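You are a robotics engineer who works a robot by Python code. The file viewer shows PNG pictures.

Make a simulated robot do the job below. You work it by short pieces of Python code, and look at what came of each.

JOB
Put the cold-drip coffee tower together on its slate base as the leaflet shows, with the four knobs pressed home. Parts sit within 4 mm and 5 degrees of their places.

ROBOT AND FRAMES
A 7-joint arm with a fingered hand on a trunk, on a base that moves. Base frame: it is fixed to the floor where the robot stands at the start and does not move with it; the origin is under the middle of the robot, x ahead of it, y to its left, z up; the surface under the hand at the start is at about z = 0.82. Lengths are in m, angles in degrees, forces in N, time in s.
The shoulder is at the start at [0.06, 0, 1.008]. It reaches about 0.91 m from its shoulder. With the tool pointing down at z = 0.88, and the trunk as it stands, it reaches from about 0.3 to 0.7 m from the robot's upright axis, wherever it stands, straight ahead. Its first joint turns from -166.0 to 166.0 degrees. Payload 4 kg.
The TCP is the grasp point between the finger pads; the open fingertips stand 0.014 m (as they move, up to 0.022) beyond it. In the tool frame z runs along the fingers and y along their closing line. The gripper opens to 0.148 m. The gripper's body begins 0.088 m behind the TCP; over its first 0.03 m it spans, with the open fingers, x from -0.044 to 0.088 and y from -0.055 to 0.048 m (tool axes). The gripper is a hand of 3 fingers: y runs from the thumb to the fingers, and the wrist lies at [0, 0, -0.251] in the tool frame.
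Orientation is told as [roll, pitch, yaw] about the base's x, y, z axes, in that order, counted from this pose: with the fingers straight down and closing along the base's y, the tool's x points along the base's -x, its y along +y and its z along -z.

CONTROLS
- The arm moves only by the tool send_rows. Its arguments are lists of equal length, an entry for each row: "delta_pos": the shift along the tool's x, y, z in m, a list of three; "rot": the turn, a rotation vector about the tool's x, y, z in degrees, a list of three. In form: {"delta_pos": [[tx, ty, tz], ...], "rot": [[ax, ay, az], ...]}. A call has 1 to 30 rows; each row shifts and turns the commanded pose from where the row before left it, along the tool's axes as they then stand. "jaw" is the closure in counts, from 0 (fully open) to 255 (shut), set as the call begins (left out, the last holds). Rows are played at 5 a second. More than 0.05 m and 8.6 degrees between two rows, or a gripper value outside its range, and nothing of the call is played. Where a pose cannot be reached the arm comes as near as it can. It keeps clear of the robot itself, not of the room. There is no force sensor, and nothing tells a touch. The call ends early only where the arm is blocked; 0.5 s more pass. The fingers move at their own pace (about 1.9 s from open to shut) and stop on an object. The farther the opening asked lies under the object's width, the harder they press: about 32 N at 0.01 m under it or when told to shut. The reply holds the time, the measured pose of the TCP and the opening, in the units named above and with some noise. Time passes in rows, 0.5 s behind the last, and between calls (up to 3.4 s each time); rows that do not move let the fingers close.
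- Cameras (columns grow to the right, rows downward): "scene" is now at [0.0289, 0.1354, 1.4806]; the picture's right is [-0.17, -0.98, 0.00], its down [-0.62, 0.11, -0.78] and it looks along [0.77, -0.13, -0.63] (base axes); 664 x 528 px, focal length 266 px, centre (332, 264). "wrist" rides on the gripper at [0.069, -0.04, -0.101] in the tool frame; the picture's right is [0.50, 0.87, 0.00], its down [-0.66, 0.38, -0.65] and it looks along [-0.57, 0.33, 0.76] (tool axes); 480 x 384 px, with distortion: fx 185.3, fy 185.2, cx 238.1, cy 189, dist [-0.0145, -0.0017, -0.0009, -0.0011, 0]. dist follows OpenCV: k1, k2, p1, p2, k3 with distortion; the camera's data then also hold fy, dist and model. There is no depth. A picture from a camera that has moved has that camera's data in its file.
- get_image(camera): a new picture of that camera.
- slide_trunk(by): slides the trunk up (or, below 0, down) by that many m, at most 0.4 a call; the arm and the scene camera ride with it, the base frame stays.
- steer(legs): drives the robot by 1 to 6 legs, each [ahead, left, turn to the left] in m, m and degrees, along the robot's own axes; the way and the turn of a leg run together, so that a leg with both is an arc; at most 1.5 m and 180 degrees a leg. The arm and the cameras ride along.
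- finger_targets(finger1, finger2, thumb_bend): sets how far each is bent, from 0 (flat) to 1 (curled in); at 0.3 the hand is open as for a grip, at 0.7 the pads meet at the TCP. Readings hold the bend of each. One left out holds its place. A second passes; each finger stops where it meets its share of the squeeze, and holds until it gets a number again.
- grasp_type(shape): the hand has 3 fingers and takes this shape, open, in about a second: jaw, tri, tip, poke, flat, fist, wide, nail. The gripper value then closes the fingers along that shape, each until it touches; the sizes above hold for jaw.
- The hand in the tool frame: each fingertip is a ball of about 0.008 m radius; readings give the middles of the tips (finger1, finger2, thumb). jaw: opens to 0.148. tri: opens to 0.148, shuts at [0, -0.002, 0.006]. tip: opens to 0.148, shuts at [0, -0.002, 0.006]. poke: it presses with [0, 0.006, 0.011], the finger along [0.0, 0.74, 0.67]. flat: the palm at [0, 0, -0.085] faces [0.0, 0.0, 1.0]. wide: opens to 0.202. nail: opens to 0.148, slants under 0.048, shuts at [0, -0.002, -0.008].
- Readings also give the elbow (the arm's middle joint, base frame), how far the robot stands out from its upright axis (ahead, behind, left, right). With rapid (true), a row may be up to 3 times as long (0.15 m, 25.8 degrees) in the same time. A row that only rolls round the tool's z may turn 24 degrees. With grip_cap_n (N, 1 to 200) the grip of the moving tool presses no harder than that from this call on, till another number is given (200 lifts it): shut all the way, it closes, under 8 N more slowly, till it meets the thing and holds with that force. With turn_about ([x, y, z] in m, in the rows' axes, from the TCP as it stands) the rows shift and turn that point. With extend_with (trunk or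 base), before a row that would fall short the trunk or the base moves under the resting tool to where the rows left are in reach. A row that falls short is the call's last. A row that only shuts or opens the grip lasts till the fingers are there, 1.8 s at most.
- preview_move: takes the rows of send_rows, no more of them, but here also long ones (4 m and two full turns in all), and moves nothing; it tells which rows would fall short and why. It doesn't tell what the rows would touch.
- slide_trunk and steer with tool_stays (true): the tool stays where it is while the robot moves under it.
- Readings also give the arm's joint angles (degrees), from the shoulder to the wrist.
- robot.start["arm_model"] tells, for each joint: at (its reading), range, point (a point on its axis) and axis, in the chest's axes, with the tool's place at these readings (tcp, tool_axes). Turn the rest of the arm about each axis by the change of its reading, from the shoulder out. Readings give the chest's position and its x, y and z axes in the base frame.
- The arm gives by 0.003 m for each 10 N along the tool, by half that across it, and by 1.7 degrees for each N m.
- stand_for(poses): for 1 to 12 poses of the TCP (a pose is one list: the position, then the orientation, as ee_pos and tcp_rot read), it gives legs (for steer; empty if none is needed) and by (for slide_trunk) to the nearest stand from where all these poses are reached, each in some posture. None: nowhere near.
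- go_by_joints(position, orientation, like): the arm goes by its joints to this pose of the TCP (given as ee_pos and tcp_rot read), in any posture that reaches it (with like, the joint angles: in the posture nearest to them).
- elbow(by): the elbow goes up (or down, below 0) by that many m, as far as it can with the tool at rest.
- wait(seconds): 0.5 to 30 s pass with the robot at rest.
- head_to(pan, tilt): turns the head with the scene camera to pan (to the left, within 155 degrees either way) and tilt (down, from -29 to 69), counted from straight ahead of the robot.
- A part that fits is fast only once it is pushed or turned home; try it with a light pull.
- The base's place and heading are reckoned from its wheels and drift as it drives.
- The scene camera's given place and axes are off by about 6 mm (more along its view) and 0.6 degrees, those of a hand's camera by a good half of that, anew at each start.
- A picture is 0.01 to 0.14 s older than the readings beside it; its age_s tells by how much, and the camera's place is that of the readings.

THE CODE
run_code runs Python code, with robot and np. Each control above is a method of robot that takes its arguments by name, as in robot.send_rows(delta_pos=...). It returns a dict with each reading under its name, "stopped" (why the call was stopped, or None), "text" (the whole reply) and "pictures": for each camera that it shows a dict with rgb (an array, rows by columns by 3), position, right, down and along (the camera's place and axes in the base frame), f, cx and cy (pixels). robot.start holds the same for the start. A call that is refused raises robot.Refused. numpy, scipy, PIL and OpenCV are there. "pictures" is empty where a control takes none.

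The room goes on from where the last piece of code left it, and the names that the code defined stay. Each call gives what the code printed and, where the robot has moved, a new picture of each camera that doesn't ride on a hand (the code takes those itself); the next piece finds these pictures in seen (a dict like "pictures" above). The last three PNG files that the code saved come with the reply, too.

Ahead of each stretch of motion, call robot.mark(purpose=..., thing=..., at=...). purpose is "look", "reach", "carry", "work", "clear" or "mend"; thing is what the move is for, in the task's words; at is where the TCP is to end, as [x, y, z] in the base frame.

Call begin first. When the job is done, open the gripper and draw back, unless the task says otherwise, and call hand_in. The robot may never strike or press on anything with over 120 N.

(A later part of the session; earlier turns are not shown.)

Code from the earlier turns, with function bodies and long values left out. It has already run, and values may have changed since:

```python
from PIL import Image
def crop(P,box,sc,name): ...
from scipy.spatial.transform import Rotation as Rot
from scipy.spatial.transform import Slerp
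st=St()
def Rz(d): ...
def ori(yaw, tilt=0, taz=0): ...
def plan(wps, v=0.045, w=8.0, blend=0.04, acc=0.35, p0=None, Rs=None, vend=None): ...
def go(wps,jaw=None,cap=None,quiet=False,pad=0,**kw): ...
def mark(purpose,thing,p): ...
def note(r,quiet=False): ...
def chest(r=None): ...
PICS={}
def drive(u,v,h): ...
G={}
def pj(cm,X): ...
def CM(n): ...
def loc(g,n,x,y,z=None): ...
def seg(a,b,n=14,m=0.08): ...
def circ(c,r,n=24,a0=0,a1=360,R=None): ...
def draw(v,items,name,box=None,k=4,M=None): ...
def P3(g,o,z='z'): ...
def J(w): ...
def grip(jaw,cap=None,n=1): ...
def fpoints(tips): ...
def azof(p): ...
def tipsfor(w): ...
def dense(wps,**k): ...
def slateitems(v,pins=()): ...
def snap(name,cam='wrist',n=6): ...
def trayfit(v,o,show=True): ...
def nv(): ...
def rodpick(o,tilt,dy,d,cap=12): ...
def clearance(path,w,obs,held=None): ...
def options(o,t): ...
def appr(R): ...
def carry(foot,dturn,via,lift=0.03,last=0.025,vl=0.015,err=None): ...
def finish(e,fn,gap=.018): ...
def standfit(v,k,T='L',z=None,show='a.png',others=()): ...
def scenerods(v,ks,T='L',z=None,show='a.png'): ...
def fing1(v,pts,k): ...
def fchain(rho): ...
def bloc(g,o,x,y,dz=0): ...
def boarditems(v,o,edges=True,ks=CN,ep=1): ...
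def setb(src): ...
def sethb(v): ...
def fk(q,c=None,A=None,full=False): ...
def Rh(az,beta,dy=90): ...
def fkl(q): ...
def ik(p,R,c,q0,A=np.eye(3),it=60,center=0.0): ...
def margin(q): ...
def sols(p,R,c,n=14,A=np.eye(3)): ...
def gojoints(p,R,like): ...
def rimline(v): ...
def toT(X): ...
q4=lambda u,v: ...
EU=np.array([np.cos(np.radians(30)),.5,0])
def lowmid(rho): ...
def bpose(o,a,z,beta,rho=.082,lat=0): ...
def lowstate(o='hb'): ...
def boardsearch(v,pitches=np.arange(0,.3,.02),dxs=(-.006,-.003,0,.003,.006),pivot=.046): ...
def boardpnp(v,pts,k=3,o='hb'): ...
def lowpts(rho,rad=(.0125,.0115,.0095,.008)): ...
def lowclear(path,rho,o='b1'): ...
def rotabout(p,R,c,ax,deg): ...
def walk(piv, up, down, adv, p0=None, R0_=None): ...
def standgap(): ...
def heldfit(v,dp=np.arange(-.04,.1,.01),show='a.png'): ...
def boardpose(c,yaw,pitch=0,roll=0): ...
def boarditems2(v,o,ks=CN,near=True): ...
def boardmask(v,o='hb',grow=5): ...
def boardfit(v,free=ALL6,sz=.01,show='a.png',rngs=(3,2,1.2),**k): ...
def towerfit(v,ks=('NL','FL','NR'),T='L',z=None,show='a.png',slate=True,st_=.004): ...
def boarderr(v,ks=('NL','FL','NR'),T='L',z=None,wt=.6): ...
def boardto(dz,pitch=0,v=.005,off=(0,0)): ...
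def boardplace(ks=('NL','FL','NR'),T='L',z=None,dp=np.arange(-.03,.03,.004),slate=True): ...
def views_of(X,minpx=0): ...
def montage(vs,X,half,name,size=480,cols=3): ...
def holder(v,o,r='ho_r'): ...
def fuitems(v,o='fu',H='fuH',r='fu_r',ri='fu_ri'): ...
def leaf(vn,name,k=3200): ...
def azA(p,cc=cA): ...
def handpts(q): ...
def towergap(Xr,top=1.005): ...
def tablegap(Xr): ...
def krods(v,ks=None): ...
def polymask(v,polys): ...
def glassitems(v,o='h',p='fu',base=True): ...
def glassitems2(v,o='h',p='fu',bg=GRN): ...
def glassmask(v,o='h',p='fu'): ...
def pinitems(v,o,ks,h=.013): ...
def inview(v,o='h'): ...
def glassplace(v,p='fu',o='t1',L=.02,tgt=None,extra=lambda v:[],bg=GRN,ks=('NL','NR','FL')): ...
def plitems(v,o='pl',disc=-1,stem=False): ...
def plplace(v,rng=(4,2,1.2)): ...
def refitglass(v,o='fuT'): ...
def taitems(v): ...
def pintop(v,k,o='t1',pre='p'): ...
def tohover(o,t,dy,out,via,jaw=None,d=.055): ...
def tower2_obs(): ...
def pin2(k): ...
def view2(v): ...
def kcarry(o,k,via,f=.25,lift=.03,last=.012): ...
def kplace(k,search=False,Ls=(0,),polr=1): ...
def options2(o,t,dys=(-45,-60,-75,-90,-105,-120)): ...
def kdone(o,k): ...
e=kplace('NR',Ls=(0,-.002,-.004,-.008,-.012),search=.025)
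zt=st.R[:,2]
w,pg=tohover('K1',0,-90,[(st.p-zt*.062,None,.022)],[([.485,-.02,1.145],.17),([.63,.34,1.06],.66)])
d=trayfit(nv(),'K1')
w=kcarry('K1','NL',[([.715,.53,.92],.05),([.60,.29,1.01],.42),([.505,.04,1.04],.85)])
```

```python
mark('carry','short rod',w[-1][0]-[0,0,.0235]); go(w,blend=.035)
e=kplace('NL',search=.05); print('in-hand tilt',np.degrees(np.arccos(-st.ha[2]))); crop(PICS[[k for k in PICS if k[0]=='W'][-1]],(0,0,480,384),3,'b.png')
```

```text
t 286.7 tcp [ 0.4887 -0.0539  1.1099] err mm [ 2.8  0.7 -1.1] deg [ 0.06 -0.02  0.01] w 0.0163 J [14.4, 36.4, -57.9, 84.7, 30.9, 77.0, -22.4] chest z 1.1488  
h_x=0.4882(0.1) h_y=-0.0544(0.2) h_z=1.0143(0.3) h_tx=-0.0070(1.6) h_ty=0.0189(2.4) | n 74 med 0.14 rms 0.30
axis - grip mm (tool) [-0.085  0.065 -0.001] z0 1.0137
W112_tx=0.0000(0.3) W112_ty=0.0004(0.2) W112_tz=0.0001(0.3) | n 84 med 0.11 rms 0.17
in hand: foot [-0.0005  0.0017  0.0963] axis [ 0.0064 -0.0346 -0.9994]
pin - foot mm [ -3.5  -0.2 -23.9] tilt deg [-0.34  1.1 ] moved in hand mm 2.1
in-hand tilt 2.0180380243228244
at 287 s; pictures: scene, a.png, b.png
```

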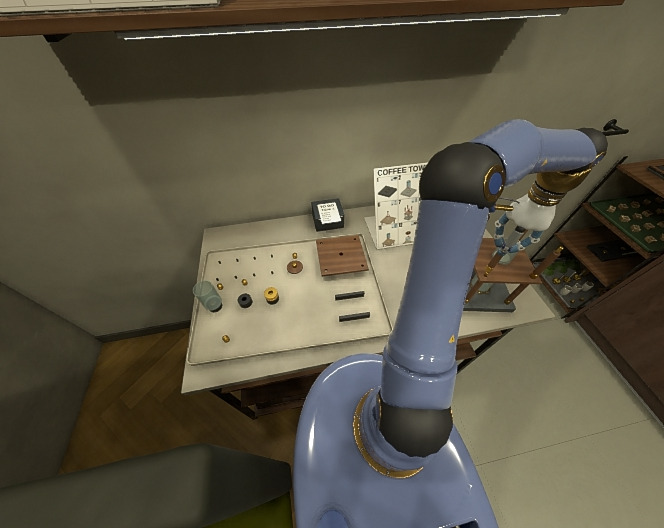

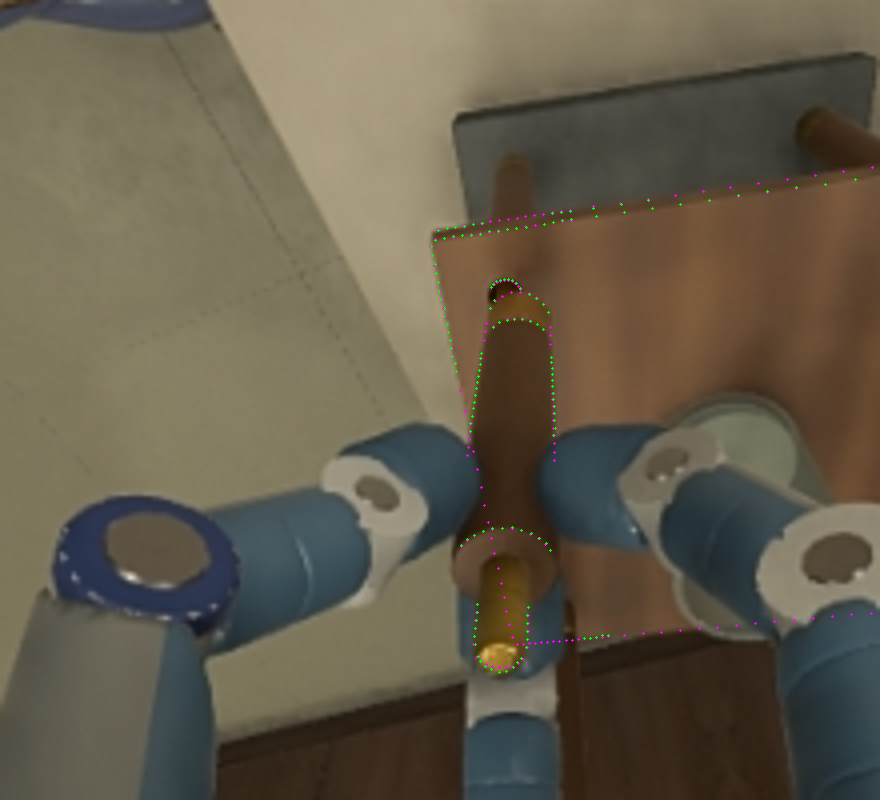

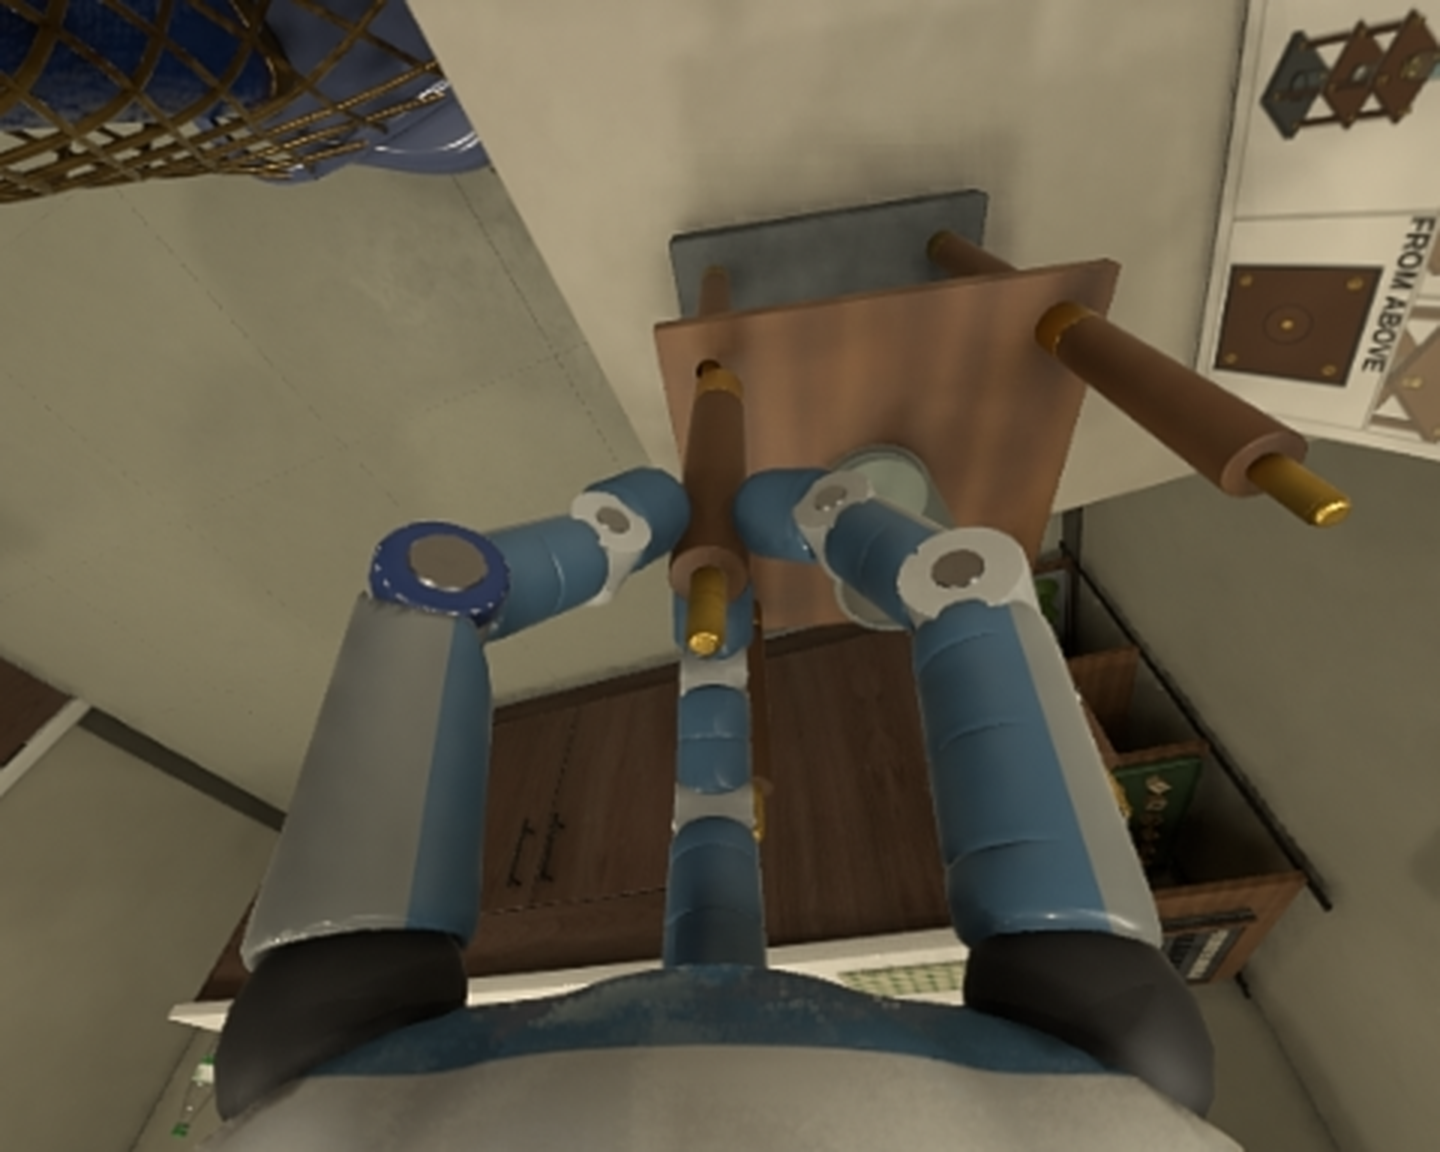

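```python
e=finish(e,lambda:kplace('NL')); e=kplace('NL',Ls=(0,-.002,-.004,-.008,-.012),search=.025)
```

```text
shift mm [-3.5 -0.2 -5.9] turn deg 1.15
t 287.5 tcp [ 0.4866 -0.0562  1.1026] err mm [ 3.5  0.4 -2.5] deg [ 0.14 -0.08  0.02] w 0.0163 J [16.1, 37.4, -57.1, 84.1, 31.4, 77.7, -23.1] chest z 1.1488  
h_x=0.4859(0.1) h_y=-0.0552(0.2) h_z=1.0068(0.3) h_tx=-0.0020(1.7) h_ty=-0.0008(2.4) | n 73 med 0.13 rms 0.31
axis - grip mm (tool) [ 0.0123  0.0093 -0.0002] z0 1.0066
W113_tx=-0.0011(0.3) W113_ty=-0.0001(0.2) W113_tz=0.0008(0.3) | n 74 med 0.10 rms 0.18
in hand: foot [-0.0005  0.0017  0.0962] axis [ 0.0068 -0.0355 -0.9993]
pin - foot mm [ -0.3   1.  -17.1] tilt deg [-0.11 -0.06] moved in hand mm 0.2
t 288.8 tcp [ 0.4857 -0.0554  1.0878] err mm [2.8 0.5 1.3] deg [ 0.06 -0.14  0.01] w 0.0165 J [16.0, 37.9, -56.3, 86.5, 32.0, 75.0, -23.8] chest z 1.1489  
h_x=0.4847(0.1) h_y=-0.0542(0.2) h_z=0.9922(0.3) h_tx=-0.0036(1.6) h_ty=0.0033(2.4) | n 77 med 0.12 rms 0.28
axis - grip mm (tool) [ 0.1426 -0.0215  0.0018] z0 0.9925
W114_tx=-0.0008(0.2) W114_ty=0.0004(0.1) W114_tz=-0.0000(0.2) | n 77 med 0.09 rms 0.16
in hand: foot [-0.0004  0.0017  0.0952] axis [ 0.0073 -0.0368 -0.9993]
pin - foot mm [ 0.5 -0.6 -1.7] tilt deg [-0.28  0.12] moved in hand mm 0.9
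at 289 s; pictures: scene, a.png
```

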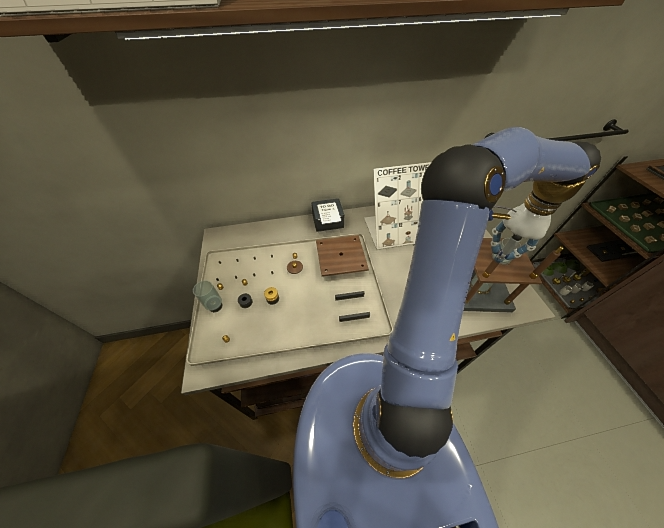

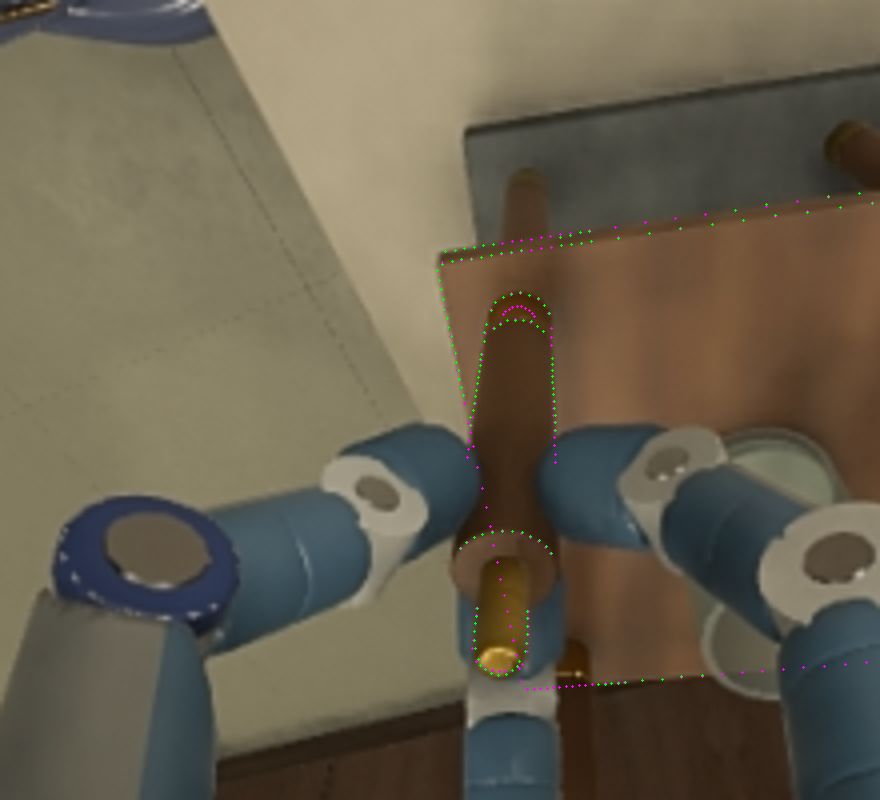

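```python
kdone('K1','NL'); snap('S_a8','scene')
G.update(r1_x=.5468,r1_y=.3135,r1_z=.848,r1_a=-.048,r_l=.05,r_o=.05,r_i=.034)
def rbox(g,s,a,b,z): return loc(g,'r1',s*(g['r_o'] if a else g['r_i']),b*g['r_l'],0)*[1,1,0]+[0,0,g['r1_z'] if z else g['ty_z']]
def raildraw(v):
    it=[]
    for s in(-1,1):
        for z in(0,1):
            for a in(0,1): it.append((v,lambda g,c,s=s,a=a,z=z:seg(rbox(g,s,a,-1,z),rbox(g,s,a,1,z),20,0)))
            for b in(-1,1): it.append((v,lambda g,c,s=s,b=b,z=z:seg(rbox(g,s,0,b,z),rbox(g,s,1,b,z),5,0)))
    return it
ims=[Image.fromarray(draw(v_,raildraw(v_),None)).resize((750,750)) for v_ in('S_a8','S_b2','W72')]
Image.fromarray(np.hstack(ims[:2])).save('a.png'); ims[2].save('b.png'); print(views_of([.587,.3135,.84])[:20])
```

```text
[('W54', 0.141, [274.0, 199.0], 45), ('W55', 0.141, [275.0, 199.0], 45), ('W56', 0.151, [272.0, 185.0], 49), ('W53', 0.155, [271.0, 186.0], 49), ('W52', 0.189, [269.0, 158.0], 58), ('W65', 0.217, [222.0, 117.0], 32), ('W70', 0.218, [208.0, 121.0], 28), ('W69', 0.219, [208.0, 121.0], 28), ('W66', 0.22, [213.0, 123.0], 28), ('W71', 0.225, [199.0, 126.0], 31), ('W61', 0.226, [230.0, 126.0], 26), ('W64', 0.226, [230.0, 126.0], 26), ('W62', 0.227, [230.0, 126.0], 26), ('W63', 0.227, [230.0, 126.0], 26), ('W72', 0.227, [186.0, 132.0], 29), ('W68', 0.234, [223.0, 134.0], 28), ('W67', 0.235, [208.0, 110.0], 27), ('W57', 0.237, [259.0, 134.0], 65), ('W60', 0.267, [225.0, 116.0], 27), ('W84', 0.297, [51.0, 114.0], 44)]
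at 289 s; pictures: a.png, b.png
```

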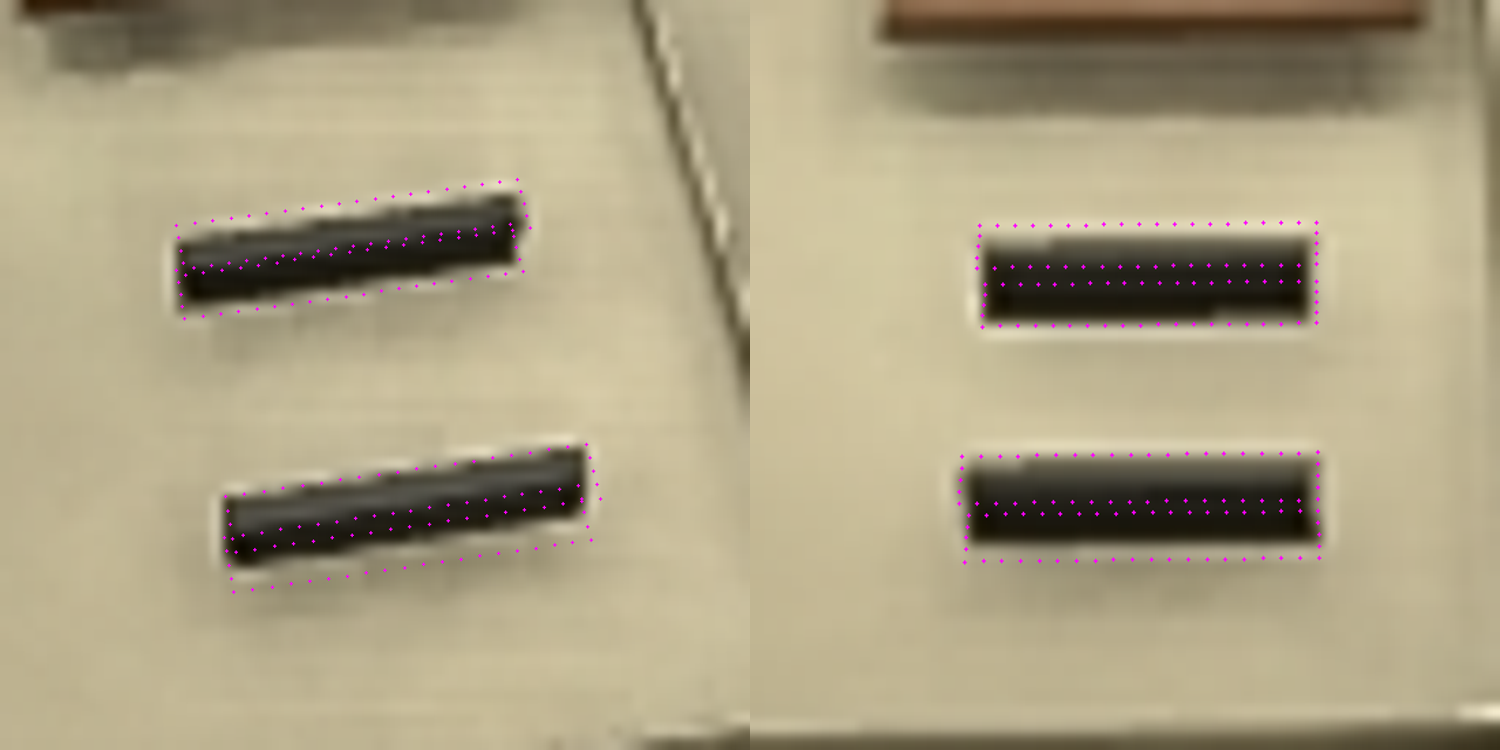

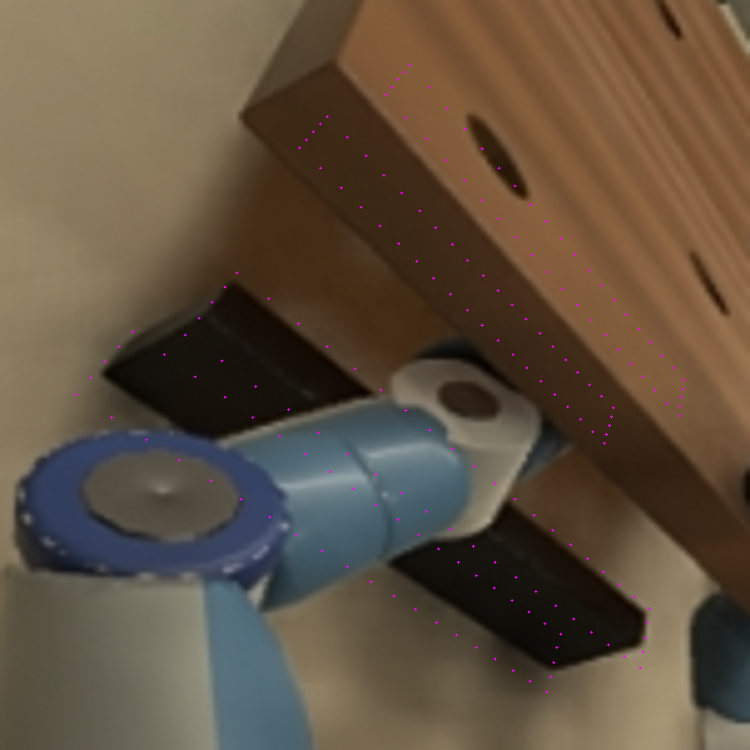

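```python
def boxd(X,c,a,half): return np.linalg.norm(np.maximum(np.abs((X-c)@Rz(np.degrees(a)))-half,0),axis=1)
def lowclear2(path,rho,board=True):
    pts=lowpts(rho,(.013,.012,.0098,.0082)); pts=np.vstack([pts,[[0,0,-.25,.055],[0,0,-.088-.047,.048]]]); out=dict(floor=9,board=9,rail1=9,rail2=9,rim=9)
    b=P3(G,'b2'); a=G['b2_a']; e=np.array([np.cos(a),np.sin(a),0])
    for p,R in path:
        X=p+pts[:,:3]@R.T; r=pts[:,3]
        out['floor']=min(out['floor'],(X[:,2]-.8245-r).min())
        if board: out['board']=min(out['board'],(boxd(X,b-[0,0,.0048],a,[.085,.085,.0048])-r).min())
        for s in(-1,1): out['rail1']=min(out['rail1'],(boxd(X,np.array([.5468,.3135,.836])+s*.0395*e,a,[.0055,.05,.0123])-r).min())
        out['rail2']=min(out['rail2'],(boxd(X,np.r_[b[:2],.836]-.0395*e,a,[.0055,.05,.0123])-r).min())
        out['rim']=min(out['rim'],(np.hypot(X[:,0]-.434,X[:,2]-.8365)-.002-r).min())
    return {k:float(round(v*1e3,1)) for k,v in out.items()}
rho=.044
for beta in(19,21,23,25):
    for z in(.834,.835):
        print(beta,z,[(a,lowclear2([bpose('b2',a,z,beta,rho)],rho)['board']) for a in(.012,.016,.02,.022,.024)],lowclear2([bpose('b2',.02,z,beta,rho)],rho))
```

```text
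19 0.834 [(0.012, 2.3), (0.016, 1.3), (0.02, 0.3), (0.022, -0.1), (0.024, -0.5)] {'floor': 1.3, 'board': 0.3, 'rail1': -3.7, 'rail2': 11.8, 'rim': 47.2}
19 0.835 [(0.012, 1.4), (0.016, 0.3), (0.02, -0.7), (0.022, -1.1), (0.024, -1.4)] {'floor': 2.3, 'board': -0.7, 'rail1': -2.7, 'rail2': 11.8, 'rim': 48.1}
21 0.834 [(0.012, 1.8), (0.016, 0.6), (0.02, -0.5), (0.022, -1.0), (0.024, -1.4)] {'floor': 1.3, 'board': -0.5, 'rail1': -0.2, 'rail2': 11.8, 'rim': 56.0}
21 0.835 [(0.012, 0.8), (0.016, -0.4), (0.02, -1.5), (0.022, -1.9), (0.024, -2.4)] {'floor': 2.3, 'board': -1.5, 'rail1': 0.8, 'rail2': 11.8, 'rim': 56.9}
23 0.834 [(0.012, 1.2), (0.016, -0.1), (0.02, -1.3), (0.022, -1.8), (0.024, -2.3)] {'floor': 1.3, 'board': -1.3, 'rail1': 3.3, 'rail2': 11.8, 'rim': 64.7}
23 0.835 [(0.012, 0.3), (0.016, -1.0), (0.02, -2.3), (0.022, -2.8), (0.024, -3.3)] {'floor': 2.3, 'board': -2.3, 'rail1': 4.3, 'rail2': 11.8, 'rim': 65.7}
25 0.834 [(0.012, 0.7), (0.016, -0.8), (0.02, -2.1), (0.022, -2.7), (0.024, -3.3)] {'floor': 1.3, 'board': -2.1, 'rail1': 6.8, 'rail2': 11.8, 'rim': 73.4}
25 0.835 [(0.012, -0.2), (0.016, -1.7), (0.02, -3.0), (0.022, -3.7), (0.024, -4.2)] {'floor': 2.3, 'board': -3.0, 'rail1': 7.8, 'rail2': 11.8, 'rim': 74.4}
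at 289 s; pictures: none, as the robot has not moved
```

```python
def palmdraw(vn,k=12):
    P=PICS[vn]; p,R=P['tcp'],P['tR']; it=[]
    for z in(-.088,-.11,-.136): it.append((vn,lambda g,c,z=z:circ(p+R@[0,0,z],.046,36,R=R)))
    it.append((vn,lambda g,c:seg(p+R@[0,0,-.1],p+R@(np.array([0,0,-.1])-.062*EU),8,0)))
    q=pj(CM(vn),(p+R@[0,0,-.1])[None])[0].round().astype(int); return draw(vn,it,None,(q[0]-36,q[1]-36,q[0]+36,q[1]+36),10)
Image.fromarray(np.vstack([np.hstack([palmdraw('S_a8'),palmdraw('S_a3')]),np.hstack([palmdraw('S_b2'),palmdraw('S_a1')])])).save('a.png')
```

```text
at 289 s; pictures: a.png
```

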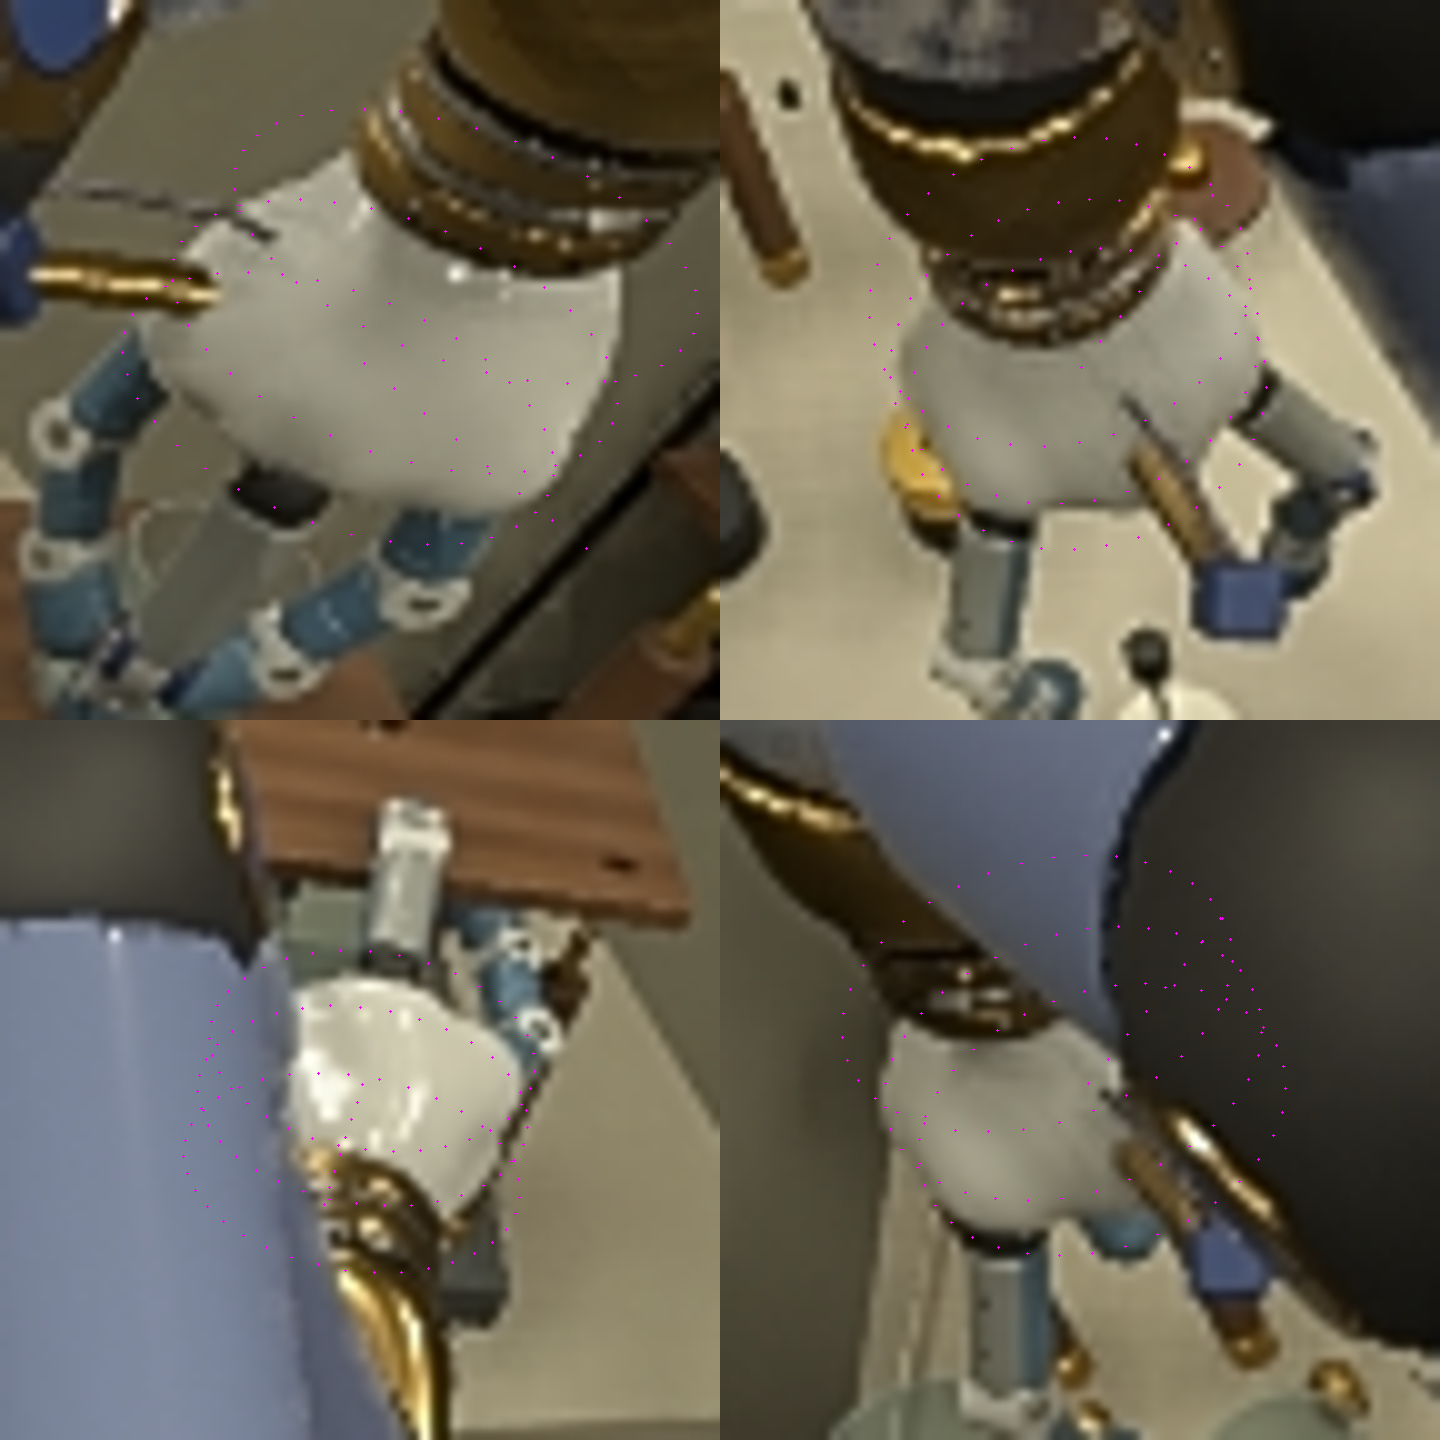

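```python
def palmpts():
    a=np.linspace(0,2*np.pi,24,endpoint=False); out=[]
    for z,r in((-.090,.046),(-.10,.046),(-.11,.046),(-.123,.042),(-.136,.037),(-.16,.038),(-.19,.046),(-.22,.05)): out+=[[(r-.003)*np.cos(x),(r-.003)*np.sin(x),z,.003] for x in a]
    return np.array(out)
_lowpts=lowpts
def lowpts(rho,rad=(.013,.012,.0098,.0082)): return np.vstack([_lowpts(rho,rad)[:-4],palmpts()])
def lowclear2(path,rho,board=True):
    pts=lowpts(rho); out=dict(floor=9,board=9,rail1=9,rail2=9,rim=9)
    b=P3(G,'b2'); a=G['b2_a']; e=np.array([np.cos(a),np.sin(a),0])
    for p,R in path:
        X=p+pts[:,:3]@R.T; r=pts[:,3]
        out['floor']=min(out['floor'],(X[:,2]-.8245-r).min())
        if board: out['board']=min(out['board'],(boxd(X,b-[0,0,.0048],a,[.085,.085,.0048])-r).min())
        for s in(-1,1): out['rail1']=min(out['rail1'],(boxd(X,np.array([.5468,.3135,.836])+s*.0395*e,a,[.0055,.05,.0123])-r).min())
        out['rail2']=min(out['rail2'],(boxd(X,np.r_[b[:2],.836]-.0395*e,a,[.0055,.05,.0123])-r).min())
        out['rim']=min(out['rim'],(np.hypot(X[:,0]-.434,X[:,2]-.8365)-.002-r).min())
    return {k:float(round(v*1e3,1)) for k,v in out.items()}
for x in[(-.03,.875,26),(-.014,.845,25),(-.006,.838,24),(.003,.835,22.5),(.013,.8342,21.5)]: print(x,lowclear2([bpose('b2',*x,rho)],rho))
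cC=np.array([-.165,.16,1.148]); c,A=chest(); print(c)
pA_=np.array([.60,.40,1.14]); RA_=ori(azof(pA_)-100); zt=st.R[:,2]
w=[(st.p-zt*.062,None,.022),([.52,.12,1.16],Slerp([0,1],Rot.from_matrix([st.R,RA_]))(.4).as_matrix()),(pA_,RA_)]
print(clearance(dense(w),.072,tower2_obs()))
q=np.array(st.r['joint angles'])
for p_,R_ in plan(w): q,e_,_=ik(p_,R_,c,q,A)
print(np.round(q))
ph,Rh_=bpose('b2',-.05,.925,28,rho)
for s in sols(ph,Rh_,cC,14): print(np.round(s[0]),s[1])
q2,e_,_=ik(ph,Rh_,cC,[-15,60,-5,85,20,-25,55]); print('hover',np.round(q2),e_)
for s in np.linspace(0,1,9):
    p_,R_=fk(q+(q2-q)*s,cC,np.eye(3)); Xr=np.c_[p_+fpoints(tipsfor(.072))[:,:3]@R_.T,fpoints(tipsfor(.072))[:,3]]; print(np.round(p_,3),'tower %.3f table %.3f'%(towergap(Xr,1.12),tablegap(Xr)))
qq=q2.copy()
for x in[(-.014,.845,25),(.013,.8342,21.5),(.016,.86,9)]: qq,e_,_=ik(*bpose('b2',*x,rho),cC,qq); print(np.round(qq),round(e_,4))
for p_,az_,be in[([.66,.30,.95],-10,-6),([.52,.18,1.15],-15,-6),([.44,-.03,1.175],-21,-6),([.457,-.115,1.15],-21,-6),([.457,-.115,1.105],-21,-8)]:
    qq,e_,_=ik(np.array(p_),Rh(az_,be,-150),cC,qq); print(np.round(qq),round(e_,4))
```

```text
(-0.03, 0.875, 26) {'floor': 42.3, 'board': 26.4, 'rail1': 28.1, 'rail2': 66.7, 'rim': 102.9}
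(-0.014, 0.845, 25) {'floor': 12.3, 'board': 6.2, 'rail1': 5.3, 'rail2': 45.8, 'rim': 76.3}
(-0.006, 0.838, 24) {'floor': 5.3, 'board': 3.6, 'rail1': 4.2, 'rail2': 37.8, 'rim': 67.2}
(0.003, 0.835, 22.5) {'floor': 2.3, 'board': 3.3, 'rail1': 2.0, 'rail2': 28.8, 'rim': 60.8}
(0.013, 0.8342, 21.5) {'floor': 1.5, 'board': 1.2, 'rail1': -1.5, 'rail2': 18.8, 'rim': 60.2}
[0.1225 0.3285 1.1489]
{'K1': 20}
[-47.  17. -46.  98.  13.  71.  -1.]
[-19.  58.  -2.  83.  40. -27.  35.] 59.8889310974972
[-34.  61. -25.  83.  29. -19.  63.] 56.85245734377952
[  4.  64.  33.  83.  41. -41.   6.] 54.236728181501924
[-56.  87. -72.  83. 143.  24.  -8.] 20.94325859932158
[ -31.   60.  -20.   83. -148.   21. -124.] 16.092229374948573
[  20.   82.   67.   83. -149.   56.  159.] 13.352181237116326
hover [-27.  59. -14.  83.  36. -23.  48.] 8.993886246118261e-08
[0.313 0.226 1.139] tower 0.224 table 0.286
[0.371 0.247 1.113] tower 0.217 table 0.255
[0.426 0.268 1.088] tower 0.221 table 0.219
[0.475 0.287 1.063] tower 0.235 table 0.189
[0.519 0.303 1.039] tower 0.251 table 0.161
[0.557 0.315 1.015] tower 0.267 table 0.136
[0.587 0.321 0.992] tower 0.279 table 0.113
[0.611 0.319 0.969] tower 0.285 table 0.092
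[0.627 0.31  0.947] tower 0.284 table 0.074
[-24.  75. -13.  68.  36. -26.  49.] 0.0
[-23.  82. -14.  57.  38. -26.  48.] 0.0
[-23.  83. -13.  60.  32. -42.  53.] 0.0
[-28.  81. -14.  65.  42. -61.  50.] 0.0
[-31.  38. -22. 120.  31. -68.  59.] 0.0
[-13.  30. -35. 133.   5. -74.  75.] 0.0
[ -2.  40. -37. 123.  -4. -76.  84.] 0.0
[  0.  49. -34. 121.   1. -84.  85.] 0.0
at 289 s; pictures: none, as the robot has not moved
```

```python
mark('clear','short rod',w[0][0]); grip(J(.038))
mark('reach','second board',bpose('b2',.012,.8342,23,rho)[0])
go(w,blend=.035)
v=nv(); snap(v); snap('S_a9','scene'); vA=v
drive(cC[0],cC[1],0)
ph,Rh_=bpose('b2',-.045,.905,26,rho); c,A=chest(); q2,e_,_=ik(ph,Rh_,c,[-24,62,-10,80,36,-25,46],A); print(np.round(q2),e_)
r=robot.head_to(pan=-3,tilt=45); note(r)
snap('S_c1','scene')
crop(PICS[vA],(0,0,480,384),3,'a.png'); crop(PICS['S_a9'],(440,195,570,325),8,'b.png')
```

```text
t 290.2 tcp [ 0.487  -0.0555  1.0854] err mm [ 4.2  0.4 -1.1] deg [ 0.06 -0.14  0.01] w 0.0387 J [15.9, 37.9, -56.2, 86.7, 32.0, 74.7, -23.8] chest z 1.1487  
  tips [[0.0231, 0.0128, 0.0065], [-0.0227, 0.0126, 0.006], [-0.0003, -0.0272, 0.0055]] centre [ 0.0003 -0.0007  0.006 ] rho 0.0265 [0.6, 0.6, 0.59]
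t 293.9 tcp [0.6025 0.4026 1.1403] err mm [2.5 2.6 0.3] deg [-0.   -0.2  -0.03] w 0.039 J [-47.7, 16.8, -46.5, 98.1, 12.8, 70.5, -0.8] chest z 1.1491  
t 296.4 tcp [0.3132 0.2324 1.1393] err mm [ 1.3  3.  -0.1] deg [ 0.1  -0.22 -0.15] w 0.039 J [-47.6, 16.8, -46.5, 98.2, 12.9, 70.4, -0.9] chest z 1.1487  
chest [-0.1655  0.1597  1.1487] heading 0.48125186226231825 [0.528, 0.343, 0.323, 0.313] [-0.0958, 0.2097, -21.2]
[-23.  62. -10.  82.  35. -28.  47.] 7.95826249099054e-07
t 297.5 tcp [0.3134 0.2326 1.1394] err mm [ 1.5  3.2 -0. ] deg [ 0.   -0.22 -0.15] w 0.039 J [-47.6, 16.8, -46.5, 98.2, 12.9, 70.4, -0.9] chest z 1.1487
at 297 s; pictures: scene, a.png, b.png
```

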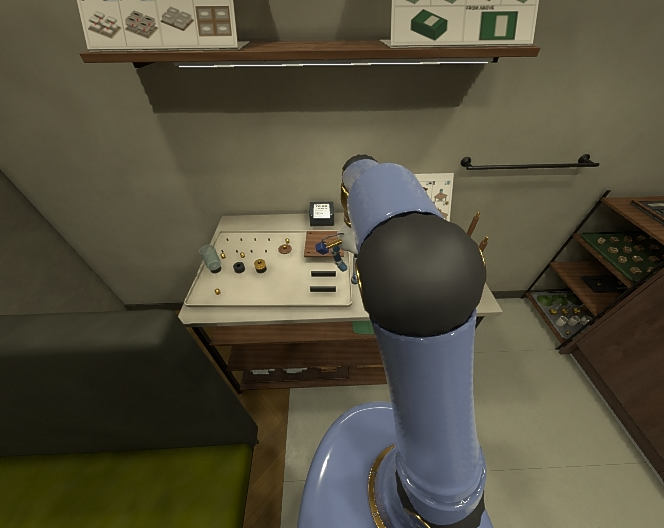

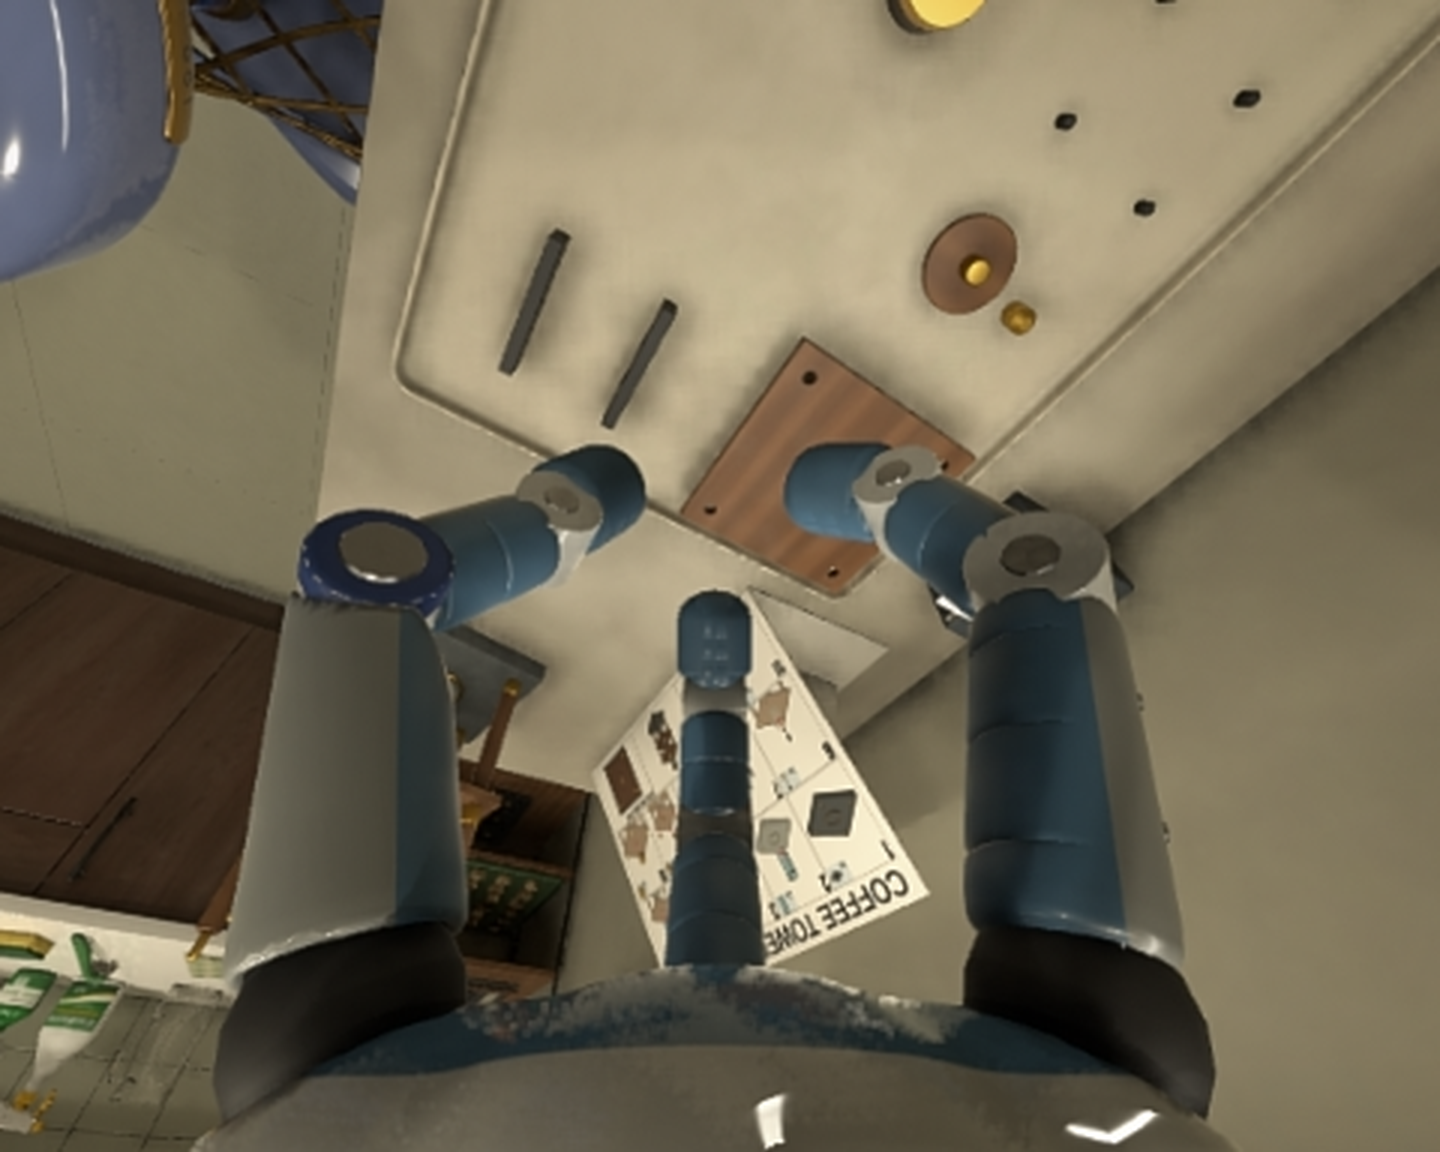

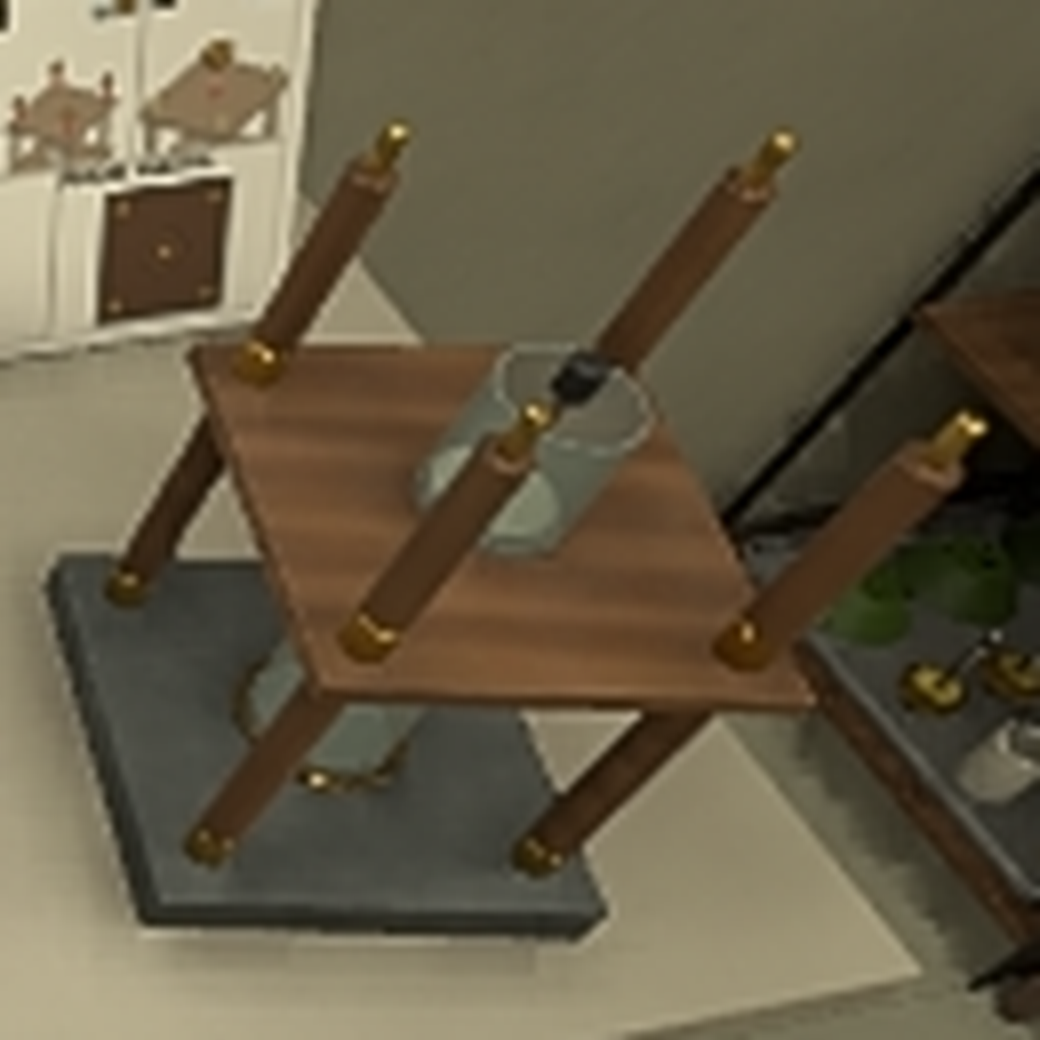

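```python
q=np.array(st.r['joint angles']); print(lowclear2([fk(q+(q2-q)*s) for s in np.linspace(0,1,15)],rho))
gojoints(ph,Rh_,q2)
v=nv(); snap(v); snap('S_c2','scene')
its=boarditems2(v,'b2')+slateitems('S_c2')+boarditems2('S_c2','t1',ks=())
PICS['S_c2']['mask']=np.zeros((528,664),bool)
draw(v,its,'a.png',(0,0,480,384),3); draw('S_c2',its,'b.png',(390,190,510,310),8)
```

```text
{'floor': 72.5, 'board': 57.1, 'rail1': 55.3, 'rail2': 94.0, 'rim': 123.1}
t 299.8 tcp [0.6315 0.311  0.9274] err mm [ 0.7  1.3 -0. ] deg [ 0.04  0.22 -0.11] w 0.039 J [-23.2, 62.2, -9.5, 81.7, 35.3, -27.8, 45.8] chest z 1.1485
at 300 s; pictures: scene, a.png, b.png
```

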